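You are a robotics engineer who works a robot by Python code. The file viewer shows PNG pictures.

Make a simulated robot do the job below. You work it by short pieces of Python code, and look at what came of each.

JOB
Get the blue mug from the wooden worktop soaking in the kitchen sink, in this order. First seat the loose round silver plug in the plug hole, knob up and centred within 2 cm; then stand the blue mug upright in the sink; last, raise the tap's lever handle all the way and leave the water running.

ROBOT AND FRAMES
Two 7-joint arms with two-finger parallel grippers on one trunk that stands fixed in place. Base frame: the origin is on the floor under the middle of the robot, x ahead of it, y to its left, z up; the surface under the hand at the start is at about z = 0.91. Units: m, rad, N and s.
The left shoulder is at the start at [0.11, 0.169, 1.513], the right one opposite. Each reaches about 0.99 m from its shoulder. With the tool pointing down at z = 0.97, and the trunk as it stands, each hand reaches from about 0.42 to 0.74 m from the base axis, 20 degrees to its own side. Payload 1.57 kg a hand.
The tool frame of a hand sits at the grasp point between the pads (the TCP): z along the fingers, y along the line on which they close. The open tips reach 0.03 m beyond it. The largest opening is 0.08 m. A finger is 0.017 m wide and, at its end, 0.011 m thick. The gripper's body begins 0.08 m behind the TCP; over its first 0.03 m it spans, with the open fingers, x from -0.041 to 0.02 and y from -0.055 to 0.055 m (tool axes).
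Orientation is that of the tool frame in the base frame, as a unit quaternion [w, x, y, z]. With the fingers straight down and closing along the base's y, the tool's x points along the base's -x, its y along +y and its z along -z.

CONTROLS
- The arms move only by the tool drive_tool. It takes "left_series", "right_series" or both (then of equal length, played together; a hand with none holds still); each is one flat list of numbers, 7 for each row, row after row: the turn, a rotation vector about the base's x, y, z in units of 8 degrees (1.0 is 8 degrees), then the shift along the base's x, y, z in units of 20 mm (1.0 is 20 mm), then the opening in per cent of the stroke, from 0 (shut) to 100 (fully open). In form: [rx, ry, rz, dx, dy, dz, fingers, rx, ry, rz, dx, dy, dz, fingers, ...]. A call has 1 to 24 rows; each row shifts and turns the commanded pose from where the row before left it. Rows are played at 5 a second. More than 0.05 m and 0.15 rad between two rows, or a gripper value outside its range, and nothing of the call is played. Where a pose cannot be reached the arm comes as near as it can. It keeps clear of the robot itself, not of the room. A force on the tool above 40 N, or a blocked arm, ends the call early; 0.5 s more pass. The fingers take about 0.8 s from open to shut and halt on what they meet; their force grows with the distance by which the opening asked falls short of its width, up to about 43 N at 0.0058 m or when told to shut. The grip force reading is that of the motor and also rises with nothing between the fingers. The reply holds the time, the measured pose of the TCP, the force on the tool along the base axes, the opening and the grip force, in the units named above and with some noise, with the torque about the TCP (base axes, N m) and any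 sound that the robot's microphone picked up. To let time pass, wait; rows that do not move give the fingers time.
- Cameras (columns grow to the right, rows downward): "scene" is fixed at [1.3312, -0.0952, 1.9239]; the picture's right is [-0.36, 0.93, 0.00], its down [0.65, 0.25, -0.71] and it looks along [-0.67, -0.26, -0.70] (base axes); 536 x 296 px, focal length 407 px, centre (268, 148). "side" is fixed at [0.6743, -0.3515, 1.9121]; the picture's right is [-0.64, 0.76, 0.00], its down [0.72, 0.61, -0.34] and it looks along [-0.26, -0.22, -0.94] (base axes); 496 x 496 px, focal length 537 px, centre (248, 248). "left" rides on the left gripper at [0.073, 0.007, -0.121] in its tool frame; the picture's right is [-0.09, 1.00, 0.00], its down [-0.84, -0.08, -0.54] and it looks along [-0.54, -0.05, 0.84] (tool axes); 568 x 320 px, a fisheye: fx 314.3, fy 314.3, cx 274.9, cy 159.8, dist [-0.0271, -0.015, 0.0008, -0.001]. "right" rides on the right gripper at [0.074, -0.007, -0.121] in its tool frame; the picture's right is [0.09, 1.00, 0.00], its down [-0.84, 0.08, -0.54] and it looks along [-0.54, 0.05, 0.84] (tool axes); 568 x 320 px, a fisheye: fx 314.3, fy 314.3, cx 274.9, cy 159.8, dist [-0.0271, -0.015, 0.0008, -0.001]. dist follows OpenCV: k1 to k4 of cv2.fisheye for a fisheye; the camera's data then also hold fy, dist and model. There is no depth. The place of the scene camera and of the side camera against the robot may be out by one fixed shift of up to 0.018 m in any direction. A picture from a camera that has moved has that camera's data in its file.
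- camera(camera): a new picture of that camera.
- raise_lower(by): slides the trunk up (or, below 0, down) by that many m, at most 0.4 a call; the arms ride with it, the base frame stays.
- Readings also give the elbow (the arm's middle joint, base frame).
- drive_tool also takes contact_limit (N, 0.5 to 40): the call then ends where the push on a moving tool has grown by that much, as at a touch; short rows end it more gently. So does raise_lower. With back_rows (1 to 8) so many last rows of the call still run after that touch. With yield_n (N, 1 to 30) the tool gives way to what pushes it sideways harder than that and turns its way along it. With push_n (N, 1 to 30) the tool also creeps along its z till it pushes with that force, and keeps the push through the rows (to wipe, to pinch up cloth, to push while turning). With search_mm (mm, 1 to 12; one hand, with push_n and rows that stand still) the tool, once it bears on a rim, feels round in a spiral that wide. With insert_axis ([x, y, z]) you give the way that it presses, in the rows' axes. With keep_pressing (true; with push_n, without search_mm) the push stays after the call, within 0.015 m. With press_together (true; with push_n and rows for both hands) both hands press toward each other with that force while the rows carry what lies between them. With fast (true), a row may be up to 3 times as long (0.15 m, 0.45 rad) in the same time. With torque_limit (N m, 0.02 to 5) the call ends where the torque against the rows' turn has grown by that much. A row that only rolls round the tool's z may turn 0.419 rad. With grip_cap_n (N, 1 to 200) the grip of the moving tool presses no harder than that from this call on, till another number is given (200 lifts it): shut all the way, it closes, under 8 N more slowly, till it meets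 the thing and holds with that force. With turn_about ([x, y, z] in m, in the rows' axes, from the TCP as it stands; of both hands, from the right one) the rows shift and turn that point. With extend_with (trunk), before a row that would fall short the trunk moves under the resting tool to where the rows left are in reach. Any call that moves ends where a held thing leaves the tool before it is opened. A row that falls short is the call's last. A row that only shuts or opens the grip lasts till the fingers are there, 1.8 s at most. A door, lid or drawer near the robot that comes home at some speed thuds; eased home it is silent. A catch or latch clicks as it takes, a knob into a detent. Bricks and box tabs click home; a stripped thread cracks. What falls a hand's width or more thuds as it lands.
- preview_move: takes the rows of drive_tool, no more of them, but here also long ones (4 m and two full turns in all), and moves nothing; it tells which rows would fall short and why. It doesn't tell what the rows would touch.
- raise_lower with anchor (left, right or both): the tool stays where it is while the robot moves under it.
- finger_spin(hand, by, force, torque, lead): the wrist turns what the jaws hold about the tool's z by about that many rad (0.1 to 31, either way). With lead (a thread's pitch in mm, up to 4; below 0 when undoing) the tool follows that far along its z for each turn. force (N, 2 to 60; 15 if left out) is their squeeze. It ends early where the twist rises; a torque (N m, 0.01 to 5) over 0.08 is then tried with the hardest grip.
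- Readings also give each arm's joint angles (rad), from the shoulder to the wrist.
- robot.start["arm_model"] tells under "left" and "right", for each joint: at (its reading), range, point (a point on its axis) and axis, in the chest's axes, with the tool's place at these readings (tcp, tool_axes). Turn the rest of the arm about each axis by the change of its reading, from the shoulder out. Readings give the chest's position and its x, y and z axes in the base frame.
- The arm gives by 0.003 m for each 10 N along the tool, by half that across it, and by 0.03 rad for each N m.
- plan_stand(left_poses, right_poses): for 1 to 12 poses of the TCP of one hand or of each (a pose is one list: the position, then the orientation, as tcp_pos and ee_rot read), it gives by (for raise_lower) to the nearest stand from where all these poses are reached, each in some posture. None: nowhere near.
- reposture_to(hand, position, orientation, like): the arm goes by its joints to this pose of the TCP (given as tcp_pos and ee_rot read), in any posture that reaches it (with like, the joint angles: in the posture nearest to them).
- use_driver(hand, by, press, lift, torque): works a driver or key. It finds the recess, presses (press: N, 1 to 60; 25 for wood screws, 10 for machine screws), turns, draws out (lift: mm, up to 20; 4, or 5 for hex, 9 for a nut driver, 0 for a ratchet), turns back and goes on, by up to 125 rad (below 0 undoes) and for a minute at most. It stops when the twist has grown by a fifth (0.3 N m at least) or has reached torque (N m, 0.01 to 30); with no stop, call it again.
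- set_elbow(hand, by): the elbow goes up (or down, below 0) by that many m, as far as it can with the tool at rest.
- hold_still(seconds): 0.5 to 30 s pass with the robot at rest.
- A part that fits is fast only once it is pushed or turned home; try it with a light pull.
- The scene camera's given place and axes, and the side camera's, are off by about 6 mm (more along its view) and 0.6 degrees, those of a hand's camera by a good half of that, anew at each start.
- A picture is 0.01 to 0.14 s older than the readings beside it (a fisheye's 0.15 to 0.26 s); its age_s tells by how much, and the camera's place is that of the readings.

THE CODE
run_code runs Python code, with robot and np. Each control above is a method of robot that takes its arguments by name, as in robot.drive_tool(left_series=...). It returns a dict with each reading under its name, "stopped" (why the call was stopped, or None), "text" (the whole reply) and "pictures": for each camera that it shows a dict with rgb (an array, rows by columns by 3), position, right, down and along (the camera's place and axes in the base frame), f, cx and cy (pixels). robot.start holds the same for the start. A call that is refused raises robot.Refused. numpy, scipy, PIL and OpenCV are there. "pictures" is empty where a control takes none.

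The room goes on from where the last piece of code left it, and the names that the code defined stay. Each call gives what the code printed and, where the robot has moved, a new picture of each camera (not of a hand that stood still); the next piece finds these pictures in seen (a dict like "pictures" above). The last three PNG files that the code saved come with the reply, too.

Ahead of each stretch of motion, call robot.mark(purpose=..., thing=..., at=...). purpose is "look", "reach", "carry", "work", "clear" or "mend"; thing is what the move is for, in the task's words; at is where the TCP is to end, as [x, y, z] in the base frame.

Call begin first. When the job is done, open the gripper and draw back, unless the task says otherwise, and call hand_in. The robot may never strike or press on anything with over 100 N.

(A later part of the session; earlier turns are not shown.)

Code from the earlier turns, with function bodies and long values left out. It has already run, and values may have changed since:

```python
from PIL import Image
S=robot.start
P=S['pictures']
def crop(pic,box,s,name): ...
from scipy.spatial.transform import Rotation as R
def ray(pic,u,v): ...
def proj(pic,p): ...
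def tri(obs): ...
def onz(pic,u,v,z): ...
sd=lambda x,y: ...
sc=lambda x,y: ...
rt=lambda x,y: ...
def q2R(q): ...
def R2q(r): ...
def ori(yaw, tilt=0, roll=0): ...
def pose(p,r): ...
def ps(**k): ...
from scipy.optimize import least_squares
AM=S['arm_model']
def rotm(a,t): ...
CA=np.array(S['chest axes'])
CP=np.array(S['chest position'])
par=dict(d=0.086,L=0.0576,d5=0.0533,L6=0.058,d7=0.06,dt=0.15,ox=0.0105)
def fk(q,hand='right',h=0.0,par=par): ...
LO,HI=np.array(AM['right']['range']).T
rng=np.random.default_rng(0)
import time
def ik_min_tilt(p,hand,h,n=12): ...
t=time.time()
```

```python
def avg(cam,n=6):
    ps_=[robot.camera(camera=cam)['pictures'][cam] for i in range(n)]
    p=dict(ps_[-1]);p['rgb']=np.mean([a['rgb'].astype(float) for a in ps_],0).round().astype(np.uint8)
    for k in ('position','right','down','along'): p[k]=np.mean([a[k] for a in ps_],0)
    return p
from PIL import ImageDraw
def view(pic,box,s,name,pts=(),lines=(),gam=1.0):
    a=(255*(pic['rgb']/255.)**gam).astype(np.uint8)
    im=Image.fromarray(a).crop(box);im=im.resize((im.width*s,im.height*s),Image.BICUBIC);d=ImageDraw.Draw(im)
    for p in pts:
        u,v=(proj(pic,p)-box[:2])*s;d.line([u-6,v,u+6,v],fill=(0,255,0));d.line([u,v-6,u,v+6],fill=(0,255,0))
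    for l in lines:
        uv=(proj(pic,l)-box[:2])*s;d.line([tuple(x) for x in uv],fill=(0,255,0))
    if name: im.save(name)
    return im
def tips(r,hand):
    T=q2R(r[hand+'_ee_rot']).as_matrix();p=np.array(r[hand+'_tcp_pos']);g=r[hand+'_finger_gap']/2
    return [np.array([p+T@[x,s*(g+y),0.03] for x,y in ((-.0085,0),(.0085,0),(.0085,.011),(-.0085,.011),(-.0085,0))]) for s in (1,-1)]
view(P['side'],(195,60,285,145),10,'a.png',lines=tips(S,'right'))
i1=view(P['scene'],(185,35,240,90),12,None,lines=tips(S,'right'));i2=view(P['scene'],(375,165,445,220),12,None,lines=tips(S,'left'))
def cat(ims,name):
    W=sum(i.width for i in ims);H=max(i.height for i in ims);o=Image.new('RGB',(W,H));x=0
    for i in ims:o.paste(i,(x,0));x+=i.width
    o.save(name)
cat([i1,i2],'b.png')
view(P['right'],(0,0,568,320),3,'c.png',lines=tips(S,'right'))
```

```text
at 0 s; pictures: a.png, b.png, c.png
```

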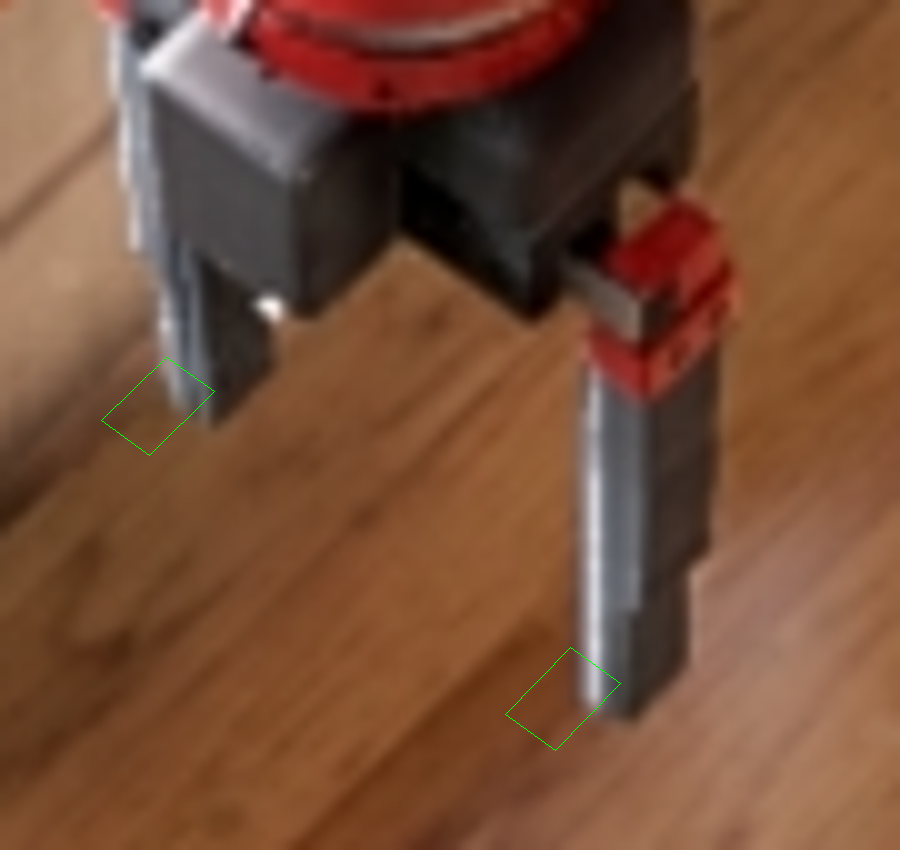

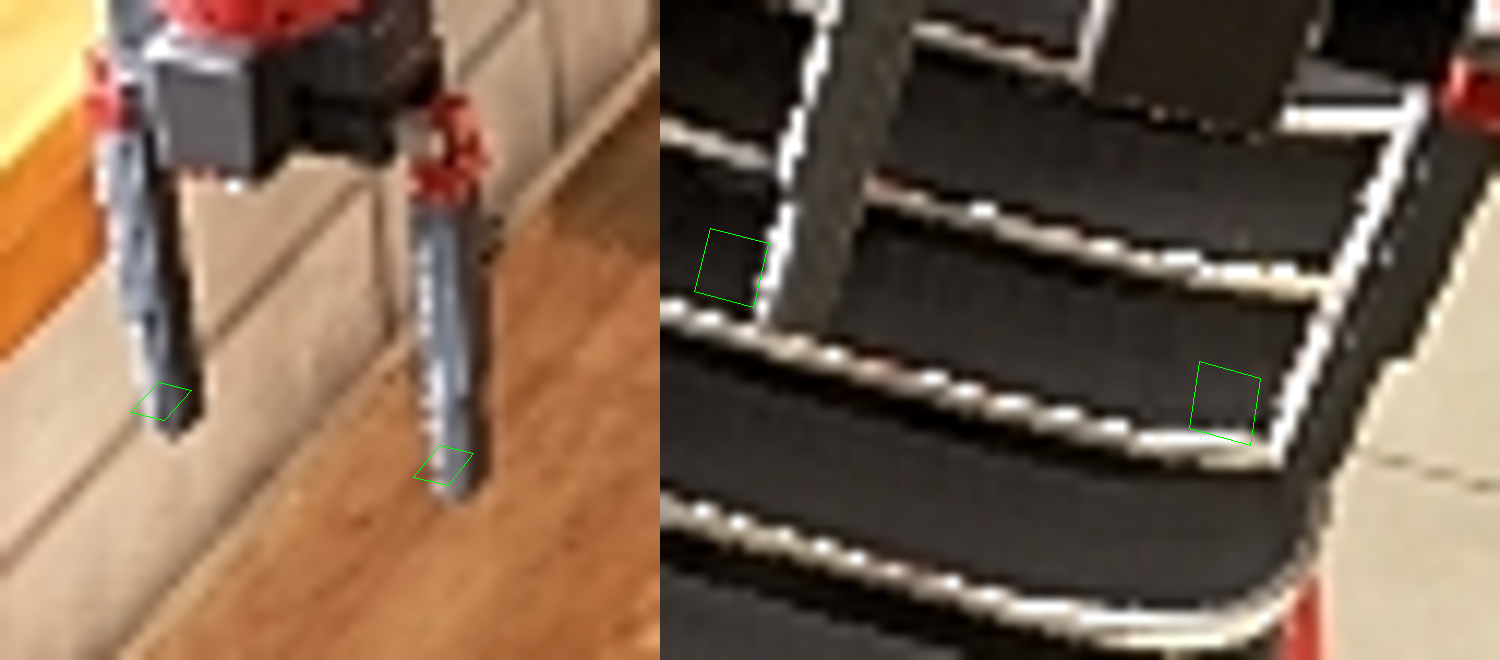

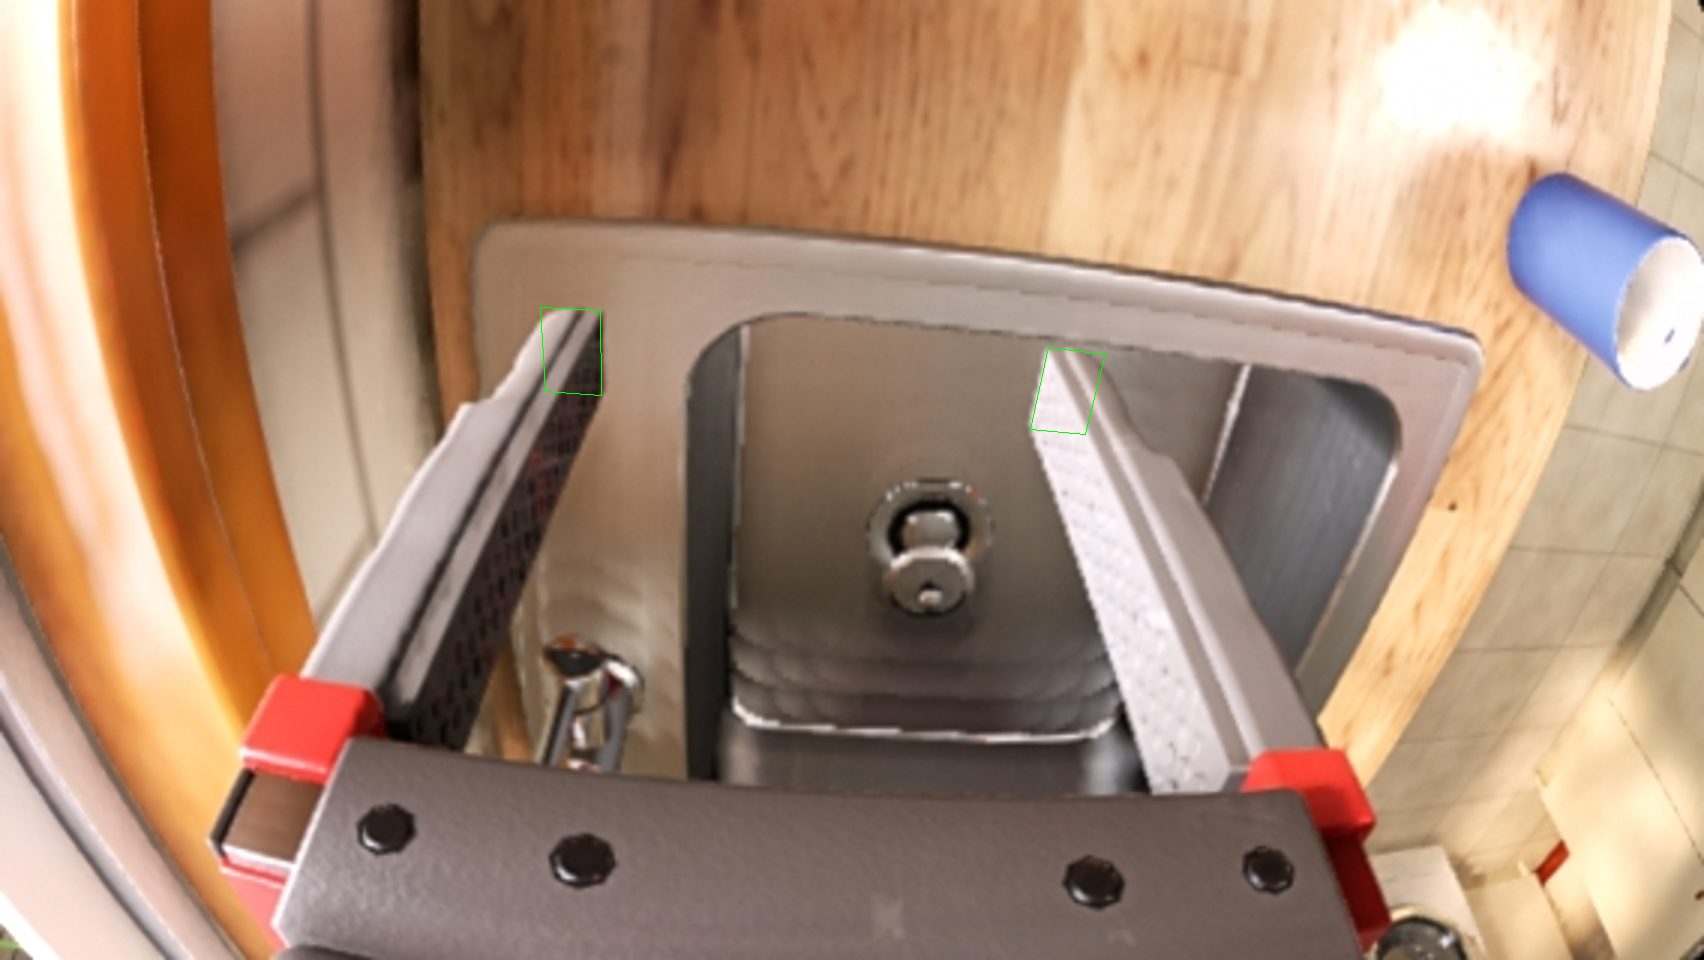

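```python
A={c:avg(c) for c in ('side','scene','right','left')}
view(A['left'],(0,0,140,180),7,'a.png')
view(A['side'],(130,220,450,496),4,'b.png')
cat([view(A['side'],(150,310,215,375),10,None),view(A['right'],(280,150,345,215),10,None,gam=0.8),view(A['scene'],(188,203,228,243),12,None,gam=1.5)],'c.png')
```

```text
at 0 s; pictures: a.png, b.png, c.png
```

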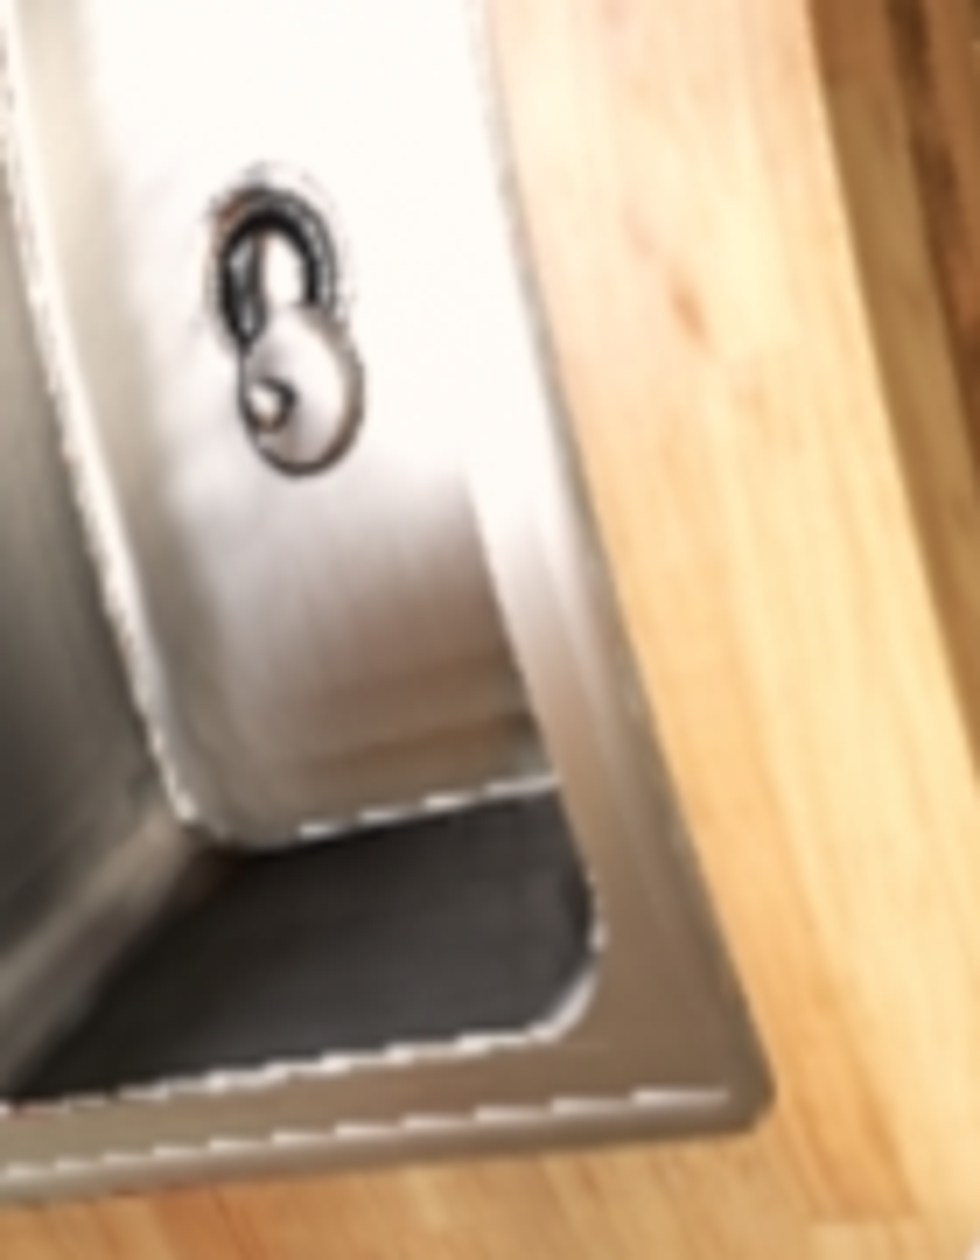

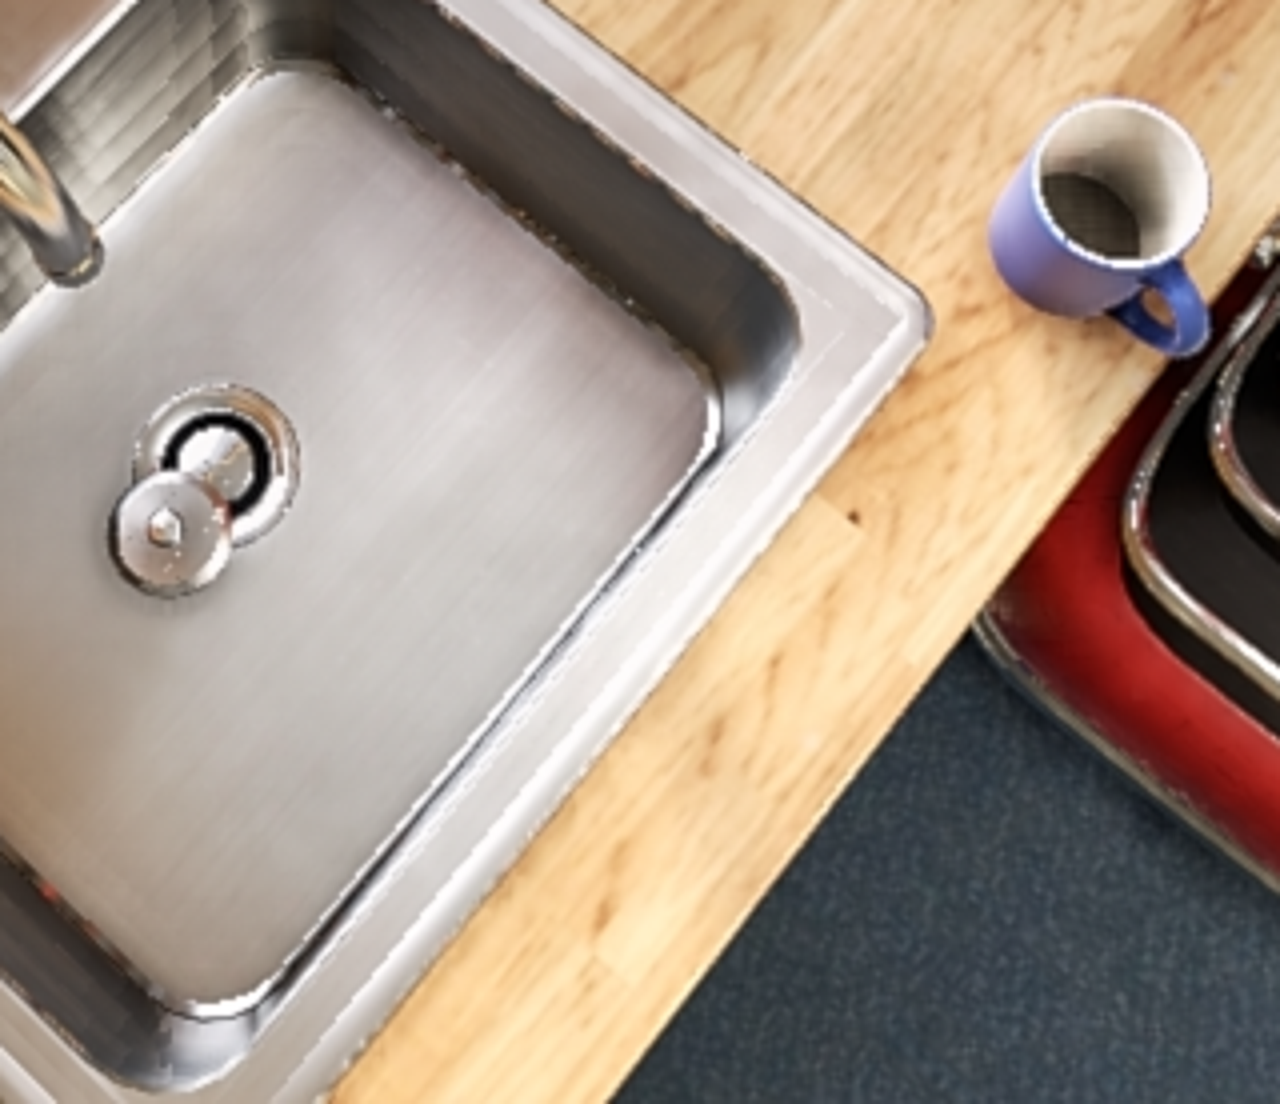

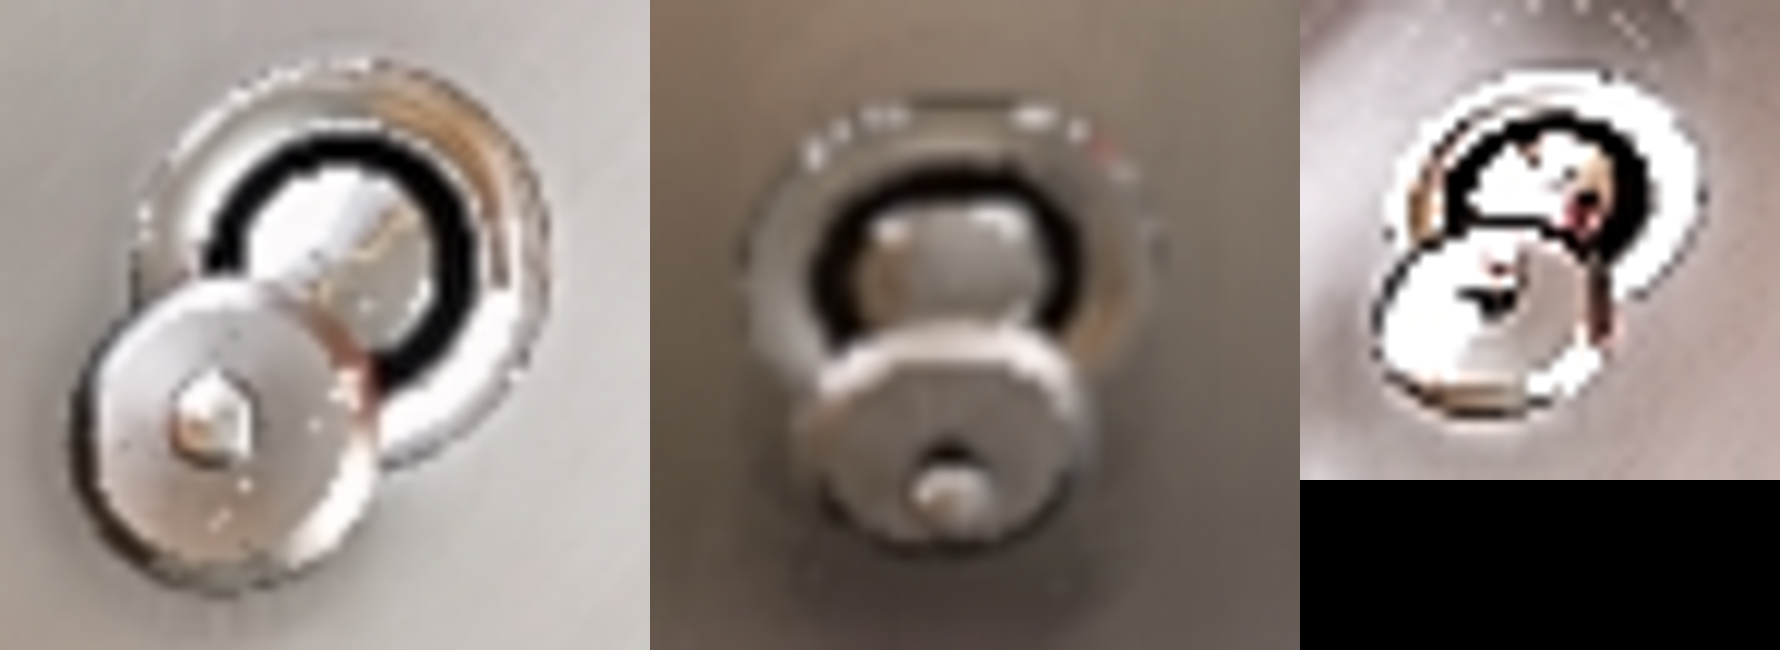

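```python
def corr(pic,c):
    p=dict(pic);B=np.stack([pic['right'],pic['down'],pic['along']],1)
    B2=B@R.from_rotvec(c[3:6]).as_matrix();p['position']=pic['position']+B@c[:3]
    p['right'],p['down'],p['along']=B2.T;return p
OBS=[]  # (name,cam,pic,u,v,sigma)
KNOWN={}
def ob(n,cam,u,v,s=0.7,pic=None): OBS.append((n,cam,pic or A[cam],u,v,s))
tr=[t[:4].mean(0) for t in tips(S,'right')];tl=[t[:4].mean(0) for t in tips(S,'left')]
KNOWN.update(r0=tr[0],r1=tr[1],l0=tl[0],l1=tl[1])
for n,cam,d,s in (('r0','side',(7.1,-2.7),.6),('r1','side',(6.5,-2.8),.6),('r0','scene',(1.1,1.3),.6),('r1','scene',(1.0,1.3),.6),('l0','scene',(6.1,2.5),1),('l1','scene',(5.4,2.4),1),('r0','right',(0,0),.8),('r1','right',(0,.3),.8),('l0','left',(0,0),2),('l1','left',(0,0),2)):
    u,v=proj(P[cam],KNOWN[n])+d;ob(n,cam,u,v,s,P[cam])
ob('knob','side',171.3,351.5);ob('knob','right',310.2,199.7);ob('knob','left',266/7,404/7);ob('knob','scene',188+190/12,203+270/12,1)
ob('drain','side',184.2,336.4);ob('drain','right',309.8,177.3);ob('drain','left',270/7,281/7,1);ob('drain','scene',188+247/12,203+195/12)
ob('plug','side',173.2,352.6,1);ob('plug','right',309.7,194,1);ob('plug','left',300/7,388/7,1);ob('plug','scene',188+190/12,203+310/12,1)
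ob('knot','side',130+854/4,220+517/4);ob('knot','right',1452/3,507/3);ob('knot','scene',80+884/4,70+425/4)
ob('mug','side',350+482/8,220+364/8);ob('mug','scene',290+378/14,100+318/14);ob('mug','right',1663/3,312/3,1.2)
ob('c1','side',130+932/4,220+318/4,1.5);ob('c1','scene',80+884/4,70+333/4,1.5);ob('c1','right',1478/3,338/3,1.5)
ob('c2','left',768/7,1120/7,1.5);ob('c2','scene',80+642/4,70+858/4,1.5)
ob('ltip','side',403/4,150+182/4);ob('ltip','scene',115+35.1,80+42.8)
ob('lbase','side',445/4,150+275/4,1);ob('lbase','scene',115+39.8,80+65,1)
ob('spout','side',592/4,150+540/4,1.5);ob('spout','scene',115+75.2,80+61.5,1.5)
CAMS=['side','scene','right','left']
def bundle(pr=True):
    names=sorted({o[0] for o in OBS}-set(KNOWN))
    x0=np.r_[np.zeros(24),np.concatenate([tri([(o[2],o[3],o[4]) for o in OBS if o[0]==n])[0] for n in names])]
    def un(x):
        C={c:x[6*i:6*i+6] for i,c in enumerate(CAMS)};X=dict(KNOWN);X.update({n:x[24+3*i:27+3*i] for i,n in enumerate(names)});return C,X
    def f(x):
        C,X=un(x);r=[(proj(corr(o[2],C[o[1]]),X[o[0]])-[o[3],o[4]])/o[5] for o in OBS]
        for c in CAMS: r.append(C[c]/([.01]*3+[.008]*3 if c in('side','scene') else [.0025]*3+[.005]*3))
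        return np.concatenate(r)
    r=least_squares(f,x0,x_scale=0.01);C,X=un(r.x)
    if pr:
        print('cost',r.cost,len(r.fun)-len(x0),[(o[0],o[1],e.round(1)) for o,e in zip(OBS,r.fun[:2*len(OBS)].reshape(-1,2)) if abs(e).max()>1.3])
        for c in C: print(c,C[c].round(4))
        for n in names: print(n,X[n].round(4))
    return C,X
C,X=bundle()
B={c:corr(A[c],C[c]) for c in CAMS}
def circ(c,r,n=40):
    t=np.linspace(0,2*np.pi,n);return np.array(c)+r*np.stack([np.cos(t),np.sin(t),0*t],1)
m=X['mug'];zc=X['knot'][2]
L=[circ(m,0.04),circ([m[0],m[1],zc],0.04)]
cat([view(B['side'],(370,235,445,315),8,None,lines=L),view(B['scene'],(295,108,345,158),12,None,lines=L),view(B['right'],(495,50,568,135),8,None,lines=L)],'a.png')
for n,(x,y) in dict(h_out=(640,670),h_top=(590,540)).items():
    print(n,[onz(B['side'],350+x/8,220+y/8,z) for z in (0.96,0.985)])
for x,y in ((560,100),(730,235),(700,490),(400,850)): print('rim',onz(B['side'],130+x/4,220+y/4,zc+.004))
for x,y in ((600,330),(300,640),(250,1000)): print('rim',onz(B['side'],x/4,150+y/4,zc+.004))
for x,y in ((450,160),(620,300),(160,150),(50,890),(400,835)): print('floor',onz(B['side'],130+x/4,220+y/4,X['drain'][2]+.004))
```

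```text
cost 4.330766164866693 48 []
side [-0.0077  0.0021  0.0062 -0.001  -0.0038 -0.0022]
scene [-0.0088 -0.0029  0.0134  0.0019  0.0017  0.0029]
right [-0.0001 -0.     -0.0003  0.0003  0.0003  0.0007]
left [ 0.0004  0.     -0.0004 -0.0005 -0.0025 -0.0025]
c1 [ 0.3383 -0.3602  0.9008]
c2 [ 0.8669 -0.3615  0.9099]
drain [ 0.6036 -0.6088  0.7351]
knob [ 0.6465 -0.6029  0.7585]
knot [ 0.4414 -0.3306  0.9047]
lbase [ 0.5445 -0.8123  0.9765]
ltip [ 0.5391 -0.8115  1.0699]
mug [ 0.2691 -0.3319  1.0003]
plug [ 0.6461 -0.6027  0.7388]
spout [ 0.6054 -0.625   1.1094]
h_out [array([ 0.2879, -0.2622,  0.96  ]), array([ 0.2983, -0.2648,  0.985 ])]
h_top [array([ 0.2698, -0.2879,  0.96  ]), array([ 0.2807, -0.2897,  0.985 ])]
rim [ 0.3713 -0.5651  0.9087]
rim [ 0.372  -0.4581  0.9087]
rim [ 0.4783 -0.3928  0.9087]
rim [ 0.6877 -0.3954  0.9087]
rim [ 0.5057 -0.7651  0.9087]
rim [ 0.7119 -0.7639  0.9087]
rim [ 0.8403 -0.6606  0.9087]
floor [ 0.388  -0.6253  0.7391]
floor [ 0.3894 -0.4988  0.7391]
floor [ 0.4911 -0.7564  0.7391]
floor [ 0.8194 -0.5256  0.7391]
floor [ 0.6836 -0.4066  0.7391]
at 0 s; pictures: a.png
```

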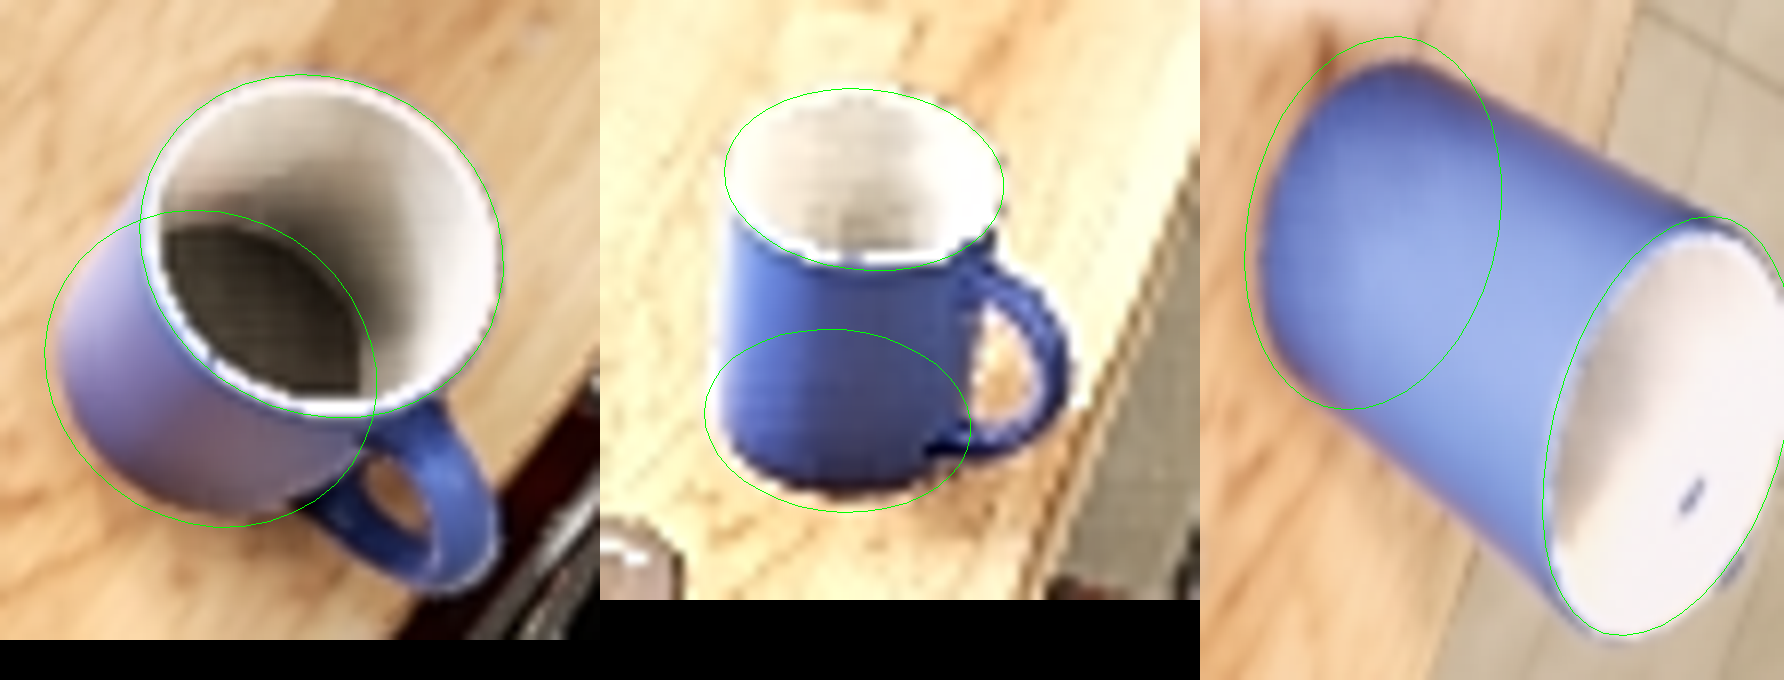

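```python
MUL=np.array([1,3,2,4,1,3,1.])
def margin(q): return float(np.min(np.minimum(q-LO,HI-q)*MUL))
def ik(p,T,h,q0,hand='right',w=0.02,nf=60,wq=0.0):
    def f(q):
        pp,TT,_=fk(q,hand,h)
        mg=np.minimum(q-LO,HI-q)*MUL
        return np.r_[(pp-p)*10,(TT-T).ravel(),w*np.exp(-mg/0.2),wq*(q-q0)*MUL]
    r=least_squares(f,np.clip(q0,LO+1e-3,HI-1e-3),bounds=(LO,HI),max_nfev=nf)
    pp,TT,pts=fk(r.x,hand,h)
    return r.x,np.linalg.norm(pp-p),np.linalg.norm(R.from_matrix(TT@T.T).as_rotvec())
MUG=np.array([0.269,-0.332,1.0])
def rimpose(c,phi,tilt,flip=1,dz=0.0):
    ph=np.radians(phi);rad=np.array([np.cos(ph),np.sin(ph),0]);tan=np.array([-np.sin(ph),np.cos(ph),0])
    z=np.array([0,0,-1.])*np.cos(np.radians(tilt))+tan*np.sin(np.radians(tilt));y=flip*rad
    return np.array(c)+0.038*rad+[0,0,dz],np.stack([np.cross(y,z),y,z],1)
seeds=[np.array(s) for s in ([0.5,0.1,-0.6,0.6,-1.4,-0.6,0],[1.1,0.1,0.6,0.6,1.4,-0.6,0],[2.0,0.1,0.6,0.6,1.4,-0.6,0],[-0.3,0.1,-0.6,0.6,-1.4,-0.6,0],[0.8,-0.2,0,0.6,0,-0.5,0])]
t=time.time();res=[]
for h in (0.06,):
  for tilt in (-60,-40,-20,0,20,40,60):
    row=[]
    for phi in range(-180,180,30):
        best=(-9,None)
        p,T=rimpose(MUG,phi,tilt)
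        for s in seeds:
            def f(q):
                pp,TT,_=fk(np.r_[q,0],'right',h,dict(par,ox=0));mg=(np.minimum(q-LO[:6],HI[:6]-q)*MUL[:6])
                return np.r_[(pp-p)*10,(TT-T)[:,2],0.03*np.exp(-mg/0.2)]
            r=least_squares(f,s[:6],bounds=(LO[:6],HI[:6]),max_nfev=40)
            e=np.linalg.norm(r.fun[:6]);sc_=margin(np.r_[r.x,0]) if e<0.01 else -e
            if sc_>best[0]:best=(sc_,r.x)
        row.append(best[0]);res.append((best[0],h,tilt,phi,best[1].round(2)))
    print(h,tilt,np.round(row,2))
for r in sorted(res,key=lambda a:-a[0])[:25]: print(r)
print(time.time()-t)
```

```text
0.06 -60 [-0.23 -0.53 -0.39 -0.15  0.1   0.36  0.46  0.16  0.08  0.26  0.31  0.08]
0.06 -40 [-0.02 -0.27 -0.15  0.02  0.19  0.35  0.07 -0.18 -0.26 -0.13  0.13  0.14]
0.06 -20 [ 0.06 -0.02  0.02  0.1   0.19  0.11 -0.09 -0.28 -0.42 -0.3  -0.15 -0.01]
0.06 0 [-0.19 -0.13 -0.07 -0.02  0.02  0.02 -0.02 -0.07 -0.13 -0.19 -0.23 -0.23]
0.06 20 [-0.31 -0.42 -0.27 -0.08  0.12  0.18  0.1   0.02 -0.02  0.06 -0.02 -0.16]
0.06 40 [-0.14 -0.25 -0.17  0.09  0.35  0.18  0.02 -0.16 -0.26 -0.01  0.15  0.12]
0.06 60 [ 0.24  0.08  0.18  0.47  0.35  0.09 -0.16 -0.4  -0.52 -0.22  0.09  0.31]
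(0.4706769726763147, 0.06, 60, -90, array([ 1.77, -0.11,  0.37,  0.53,  1.72, -0.49]))
(0.45592485973592556, 0.06, -60, 0, array([-0.21, -0.12, -0.37,  0.53, -1.71, -0.49]))
(0.3624301200729608, 0.06, -60, -30, array([ 0.3 , -0.03, -0.43,  0.42, -1.91, -0.56]))
(0.353991226776845, 0.06, 60, -60, array([ 1.27, -0.03,  0.44,  0.42,  1.91, -0.56]))
(0.3535913758505944, 0.06, -40, -30, array([ 0.21, -0.03, -0.45,  0.54, -1.64, -0.56]))
(0.3476166183699202, 0.06, 40, -60, array([ 1.37, -0.03,  0.45,  0.54,  1.64, -0.56]))
(0.3125947873792635, 0.06, 60, 150, array([ 0.02, -0.09, -0.47,  0.49, -1.93, -0.58]))
(0.30556059484598286, 0.06, -60, 120, array([ 1.55, -0.08,  0.47,  0.49,  1.94, -0.58]))
(0.2592762970033302, 0.06, -60, 90, array([ 2.09, -0.18,  0.45,  0.58,  1.78, -0.5 ]))
(0.24198439752707523, 0.06, 60, -180, array([-0.54, -0.19, -0.44,  0.59, -1.75, -0.52]))
(0.19031004097733795, 0.06, -40, -60, array([ 0.62,  0.02, -0.52,  0.45, -1.77, -0.62]))
(0.18566599036468057, 0.06, -20, -60, array([ 0.56,  0.01, -0.53,  0.57, -1.55, -0.62]))
(0.18399618222544656, 0.06, 40, -30, array([ 0.96,  0.02,  0.52,  0.45,  1.77, -0.62]))
(0.18236630137080412, 0.06, 20, -30, array([ 1.02,  0.02,  0.53,  0.57,  1.55, -0.62]))
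(0.18206553850411433, 0.06, 60, -120, array([ 2.18, -0.23,  0.48,  0.6 ,  1.71, -0.35]))
(0.16304955425949919, 0.06, -60, 30, array([-0.69, -0.24, -0.43,  0.61, -1.63, -0.39]))
(0.14693332620193622, 0.06, 40, 120, array([ 0.29, -0.02, -0.54,  0.52, -1.83, -0.63]))
(0.14083404911972186, 0.06, -40, 150, array([ 1.28, -0.02,  0.55,  0.52,  1.83, -0.63]))
(0.13008180625175658, 0.06, -40, 120, array([ 1.72, -0.08,  0.49,  0.61,  1.7 , -0.58]))
(0.11701707291751484, 0.06, 40, 150, array([-0.15, -0.09, -0.49,  0.62, -1.7 , -0.58]))
(0.116737790195649, 0.06, 20, -60, array([ 1.27, -0.01,  0.51,  0.62,  1.46, -0.59]))
(0.108771530481091, 0.06, -20, -30, array([ 0.31, -0.02, -0.51,  0.62, -1.46, -0.59]))
(0.102740296921083, 0.06, -60, -60, array([ 0.9 ,  0.02, -0.54,  0.29, -2.04, -0.65]))
(0.0982795301970042, 0.06, -20, -90, array([ 0.79,  0.03, -0.57,  0.54, -1.61, -0.65]))
(0.09515842049369849, 0.06, 20, 0, array([ 0.79,  0.03,  0.57,  0.54,  1.61, -0.65]))
6.109557867050171
at 0 s; pictures: none, as the robot has not moved
```

```python
from scipy.interpolate import PchipInterpolator
from scipy.spatial.transform import RotationSpline,Slerp
# obstacle points
def seg(a,b,n=20): return np.linspace(a,b,n)
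th=np.linspace(0,np.pi,30)
SPOUT=np.vstack([seg([.604,-.812,.91],[.604,-.812,1.17]),np.stack([.604+0*th,-.7185-.0935*np.cos(th),1.17+.0935*np.sin(th)],1),seg([.604,-.625,1.17],[.604,-.625,1.105],8)])
cat([view(B['side'],(20,160,180,310),5,None,lines=[SPOUT]),view(B['scene'],(115,80,205,185),8,None,lines=[SPOUT])],'a.png')
RIM=np.vstack([seg([.372,-.765,.91],[.372,-.394,.91],40),seg([.372,-.394,.91],[.84,-.394,.91],40),seg([.372,-.765,.91],[.84,-.765,.91],40)])
MUGP=np.vstack([circ(MUG,0.04,16),[[0.29,-0.262,0.97]]])
RAD=np.array([.07,.065,.06,.06,.062,.055,.055,.055,.055,.052,.05,.05,.05,.045,.035])
def spheres(q,h):
    p,T,pts=fk(q,'right',h)
    ex=np.array([[.074,-.007,-.121],[0,.04,-.095],[0,-.04,-.095],[-.03,0,-.1]])
    return np.vstack([pts[:15],p+ex@T.T]),np.r_[RAD,.025,.022,.022,.02]
def clear(q,h):
    c,r=spheres(q,h);o={}
    for n,O,ro in (('spout',SPOUT,.014),('rim',RIM,0),('mug',MUGP,0)):
        o[n]=round(float((np.linalg.norm(c[:,None]-O[None],axis=2)-r[:,None]-ro).min()),3)
    o['low']=round(float((c[:11,2]-r[:11]).min()),3)
    return o
def manifold(p,T,h):
    for q3 in (-.45,-.3,-.15,0,.15,.3,.45,.6):
        seen_=[]
        for q4 in (-.2,.3):
            def f(x):
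                q=np.r_[x[:2],q3,x[2:]];pp,TT,_=fk(q,'right',h);return np.r_[(pp-p)*10,(TT-T).ravel()]
            idx=[0,1,3,4,5,6]
            r=least_squares(f,np.clip([.7-q3*1.3,.5-q4*.6,q4,0,-.4-q4*.6,0],LO[idx]+.01,HI[idx]-.01),bounds=(LO[idx],HI[idx]),max_nfev=50)
            q=np.r_[r.x[:2],q3,r.x[2:]]
            if r.cost<1e-5 and not any(abs(q-s).max()<.01 for s in seen_): seen_.append(q);print('   ',q.round(2),clear(q,h))
KN=X['knob'].copy();DR=X['drain'].copy()
for h in (-0.12,-0.16,-0.2):
  for tl_ in (22,28):
    T=ori(-39,tl_).as_matrix()
    for n,p in (('knob',KN-.018*T[:,2]),('drain',np.r_[DR[:2],KN[2]]-.018*T[:,2])):
        print(h,tl_,n,p.round(3));manifold(p,T,h)
r=robot.preview_move(right_series=[0,0,-0.5,1,1,0,100]*4);print(r)
```

```text
-0.12 22 knob [ 0.641 -0.599  0.775]
-0.12 22 drain [ 0.598 -0.605  0.775]
-0.12 28 knob [ 0.64  -0.598  0.774]
-0.12 28 drain [ 0.597 -0.603  0.774]
    [ 0.97  0.44 -0.15 -0.09 -0.13 -0.17  0.08] {'spout': 0.108, 'rim': 0.112, 'mug': 0.102, 'low': 1.029}
    [ 0.98  0.35 -0.15  0.07 -0.16 -0.28  0.  ] {'spout': 0.115, 'rim': 0.094, 'mug': 0.034, 'low': 0.997}
    [ 0.74  0.46  0.   -0.12  0.06 -0.14 -0.11] {'spout': 0.107, 'rim': 0.115, 'mug': 0.118, 'low': 1.036}
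    [ 0.74  0.33  0.    0.1   0.03 -0.3  -0.07] {'spout': 0.116, 'rim': 0.089, 'mug': 0.022, 'low': 0.991}
    [ 0.5   0.44  0.15 -0.09  0.24 -0.17 -0.28] {'spout': 0.108, 'rim': 0.114, 'mug': 0.104, 'low': 1.029}
    [ 0.5   0.35  0.15  0.07  0.23 -0.28 -0.15] {'spout': 0.115, 'rim': 0.097, 'mug': 0.036, 'low': 0.997}
-0.16 22 knob [ 0.641 -0.599  0.775]
-0.16 22 drain [ 0.598 -0.605  0.775]
    [ 0.96  0.46 -0.15 -0.06 -0.08 -0.26  0.05] {'spout': 0.084, 'rim': 0.118, 'mug': 0.087, 'low': 1.028}
    [ 0.96  0.39 -0.15  0.05 -0.12 -0.34  0.01] {'spout': 0.089, 'rim': 0.101, 'mug': 0.035, 'low': 1.003}
    [ 0.73  0.49  0.   -0.1   0.03 -0.22 -0.08] {'spout': 0.082, 'rim': 0.118, 'mug': 0.105, 'low': 1.037}
    [ 0.74  0.37  0.    0.09  0.02 -0.37 -0.06] {'spout': 0.091, 'rim': 0.089, 'mug': 0.02, 'low': 0.995}
    [ 0.51  0.47  0.15 -0.06  0.14 -0.26 -0.19] {'spout': 0.084, 'rim': 0.118, 'mug': 0.09, 'low': 1.029}
    [ 0.51  0.39  0.15  0.06  0.17 -0.34 -0.14] {'spout': 0.089, 'rim': 0.102, 'mug': 0.037, 'low': 1.003}
-0.16 28 knob [ 0.64  -0.598  0.774]
    [ 0.68  0.43  0.   -0.01 -0.   -0.25  0.  ] {'spout': 0.095, 'rim': 0.106, 'mug': 0.059, 'low': 1.006}
-0.16 28 drain [ 0.597 -0.603  0.774]
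    [ 1.18  0.48 -0.3  -0.12 -0.21 -0.17  0.23] {'spout': 0.108, 'rim': 0.112, 'mug': 0.1, 'low': 1.028}
    [ 1.2   0.33 -0.3   0.1  -0.33 -0.33  0.04] {'spout': 0.118, 'rim': 0.074, 'mug': 0.002, 'low': 0.981}
    [ 0.95  0.52 -0.15 -0.18 -0.04 -0.12  0.07] {'spout': 0.105, 'rim': 0.115, 'mug': 0.129, 'low': 1.041}
    [ 0.96  0.31 -0.15  0.17 -0.16 -0.37 -0.04] {'spout': 0.119, 'rim': 0.055, 'mug': -0.016, 'low': 0.964}
    [ 0.74  0.53  0.   -0.2   0.08 -0.11 -0.13] {'spout': 0.105, 'rim': 0.116, 'mug': 0.136, 'low': 1.044}
    [ 0.74  0.31  0.    0.18  0.03 -0.38 -0.06] {'spout': 0.119, 'rim': 0.049, 'mug': -0.02, 'low': 0.959}
    [ 0.53  0.53  0.15 -0.18  0.19 -0.12 -0.31] {'spout': 0.106, 'rim': 0.116, 'mug': 0.131, 'low': 1.041}
    [ 0.52  0.31  0.15  0.17  0.22 -0.37 -0.08] {'spout': 0.119, 'rim': 0.054, 'mug': -0.016, 'low': 0.964}
    [ 0.29  0.49  0.3  -0.12  0.31 -0.18 -0.42] {'spout': 0.108, 'rim': 0.113, 'mug': 0.105, 'low': 1.029}
    [ 0.28  0.33  0.3   0.1   0.39 -0.34 -0.17] {'spout': 0.118, 'rim': 0.074, 'mug': 0.006, 'low': 0.981}
-0.2 22 knob [ 0.641 -0.599  0.775]
-0.2 22 drain [ 0.598 -0.605  0.775]
    [ 1.18  0.49 -0.3  -0.07 -0.12 -0.28  0.15] {'spout': 0.085, 'rim': 0.118, 'mug': 0.068, 'low': 1.021}
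    [ 1.19  0.4  -0.3   0.06 -0.23 -0.37  0.08] {'spout': 0.091, 'rim': 0.086, 'mug': 0.011, 'low': 0.994}
    [ 0.94  0.55 -0.15 -0.15  0.01 -0.21  0.04] {'spout': 0.081, 'rim': 0.118, 'mug': 0.102, 'low': 1.04}
    [ 0.95  0.36 -0.15  0.15 -0.13 -0.43 -0.02] {'spout': 0.094, 'rim': 0.058, 'mug': -0.023, 'low': 0.966}
    [ 0.73  0.55  0.   -0.17  0.04 -0.2  -0.08] {'spout': 0.081, 'rim': 0.118, 'mug': 0.104, 'low': 1.044}
    [ 0.74  0.35  0.    0.17  0.02 -0.45 -0.06] {'spout': 0.095, 'rim': 0.052, 'mug': -0.03, 'low': 0.959}
    [ 0.53  0.55  0.15 -0.15  0.06 -0.21 -0.19] {'spout': 0.082, 'rim': 0.118, 'mug': 0.105, 'low': 1.04}
    [ 0.52  0.36  0.15  0.15  0.18 -0.43 -0.09] {'spout': 0.094, 'rim': 0.059, 'mug': -0.023, 'low': 0.966}
    [ 0.29  0.49  0.3  -0.07  0.17 -0.28 -0.29] {'spout': 0.085, 'rim': 0.118, 'mug': 0.074, 'low': 1.022}
    [ 0.28  0.4   0.3   0.06  0.28 -0.38 -0.2 ] {'spout': 0.091, 'rim': 0.086, 'mug': 0.015, 'low': 0.993}
-0.2 28 knob [ 0.64  -0.598  0.774]
    [ 0.89  0.52 -0.15 -0.12 -0.08 -0.19  0.14] {'spout': 0.091, 'rim': 0.11, 'mug': 0.088, 'low': 1.023}
    [ 0.9   0.38 -0.15  0.11 -0.16 -0.36  0.06] {'spout': 0.101, 'rim': 0.064, 'mug': -0.013, 'low': 0.971}
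    [ 0.68  0.53  0.   -0.15 -0.   -0.17  0.  ] {'spout': 0.091, 'rim': 0.11, 'mug': 0.098, 'low': 1.028}
    [ 0.68  0.37  0.    0.13 -0.   -0.38  0.  ] {'spout': 0.102, 'rim': 0.054, 'mug': -0.021, 'low': 0.963}
    [ 0.46  0.52  0.15 -0.12  0.08 -0.19 -0.14] {'spout': 0.092, 'rim': 0.109, 'mug': 0.091, 'low': 1.023}
    [ 0.46  0.38  0.15  0.11  0.15 -0.36 -0.05] {'spout': 0.101, 'rim': 0.062, 'mug': -0.008, 'low': 0.971}
-0.2 28 drain [ 0.597 -0.603  0.774]
    [ 1.43  0.45 -0.45 -0.04 -0.31 -0.26  0.26] {'spout': 0.113, 'rim': 0.098, 'mug': 0.047, 'low': 1.004}
    [ 1.44  0.39 -0.45  0.03 -0.4  -0.32  0.18] {'spout': 0.116, 'rim': 0.081, 'mug': 0.012, 'low': 0.987}
    [ 1.14  0.56 -0.3  -0.19 -0.02 -0.14  0.17] {'spout': 0.106, 'rim': 0.114, 'mug': 0.112, 'low': 1.038}
    [ 1.16  0.31 -0.3   0.18 -0.33 -0.41 -0.03] {'spout': 0.119, 'rim': 0.037, 'mug': -0.027, 'low': 0.945}
    [ 0.93  0.58 -0.15 -0.24  0.07 -0.1   0.  ] {'spout': 0.105, 'rim': 0.116, 'mug': 0.111, 'low': 1.045}
    [ 0.94  0.3  -0.15  0.22 -0.16 -0.44 -0.06] {'spout': 0.119, 'rim': 0.024, 'mug': -0.034, 'low': 0.93}
    [ 0.74  0.59  0.   -0.25  0.1  -0.09 -0.14] {'spout': 0.104, 'rim': 0.116, 'mug': 0.112, 'low': 1.047}
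    [ 0.74  0.3   0.    0.23  0.03 -0.45 -0.06] {'spout': 0.119, 'rim': 0.02, 'mug': -0.037, 'low': 0.926}
    [ 0.55  0.58  0.15 -0.24  0.1  -0.11 -0.27] {'spout': 0.105, 'rim': 0.116, 'mug': 0.114, 'low': 1.045}
    [ 0.54  0.3   0.15  0.22  0.21 -0.44 -0.05] {'spout': 0.119, 'rim': 0.024, 'mug': -0.035, 'low': 0.93}
    [ 0.34  0.56  0.3  -0.19  0.15 -0.14 -0.39] {'spout': 0.106, 'rim': 0.115, 'mug': 0.117, 'low': 1.038}
    [ 0.31  0.31  0.3   0.18  0.39 -0.41 -0.09] {'spout': 0.119, 'rim': 0.037, 'mug': -0.042, 'low': 0.945}
    [ 0.05  0.46  0.45 -0.05  0.37 -0.26 -0.42] {'spout': 0.113, 'rim': 0.102, 'mug': 0.059, 'low': 1.006}
    [ 0.04  0.39  0.45  0.04  0.47 -0.33 -0.31] {'spout': 0.117, 'rim': 0.081, 'mug': 0.017, 'low': 0.986}
{'stopped': None, 'text': 'every row is in reach', 'every row is in reach': '', 'pictures': {}}
at 0 s; pictures: scene, side, a.png
```

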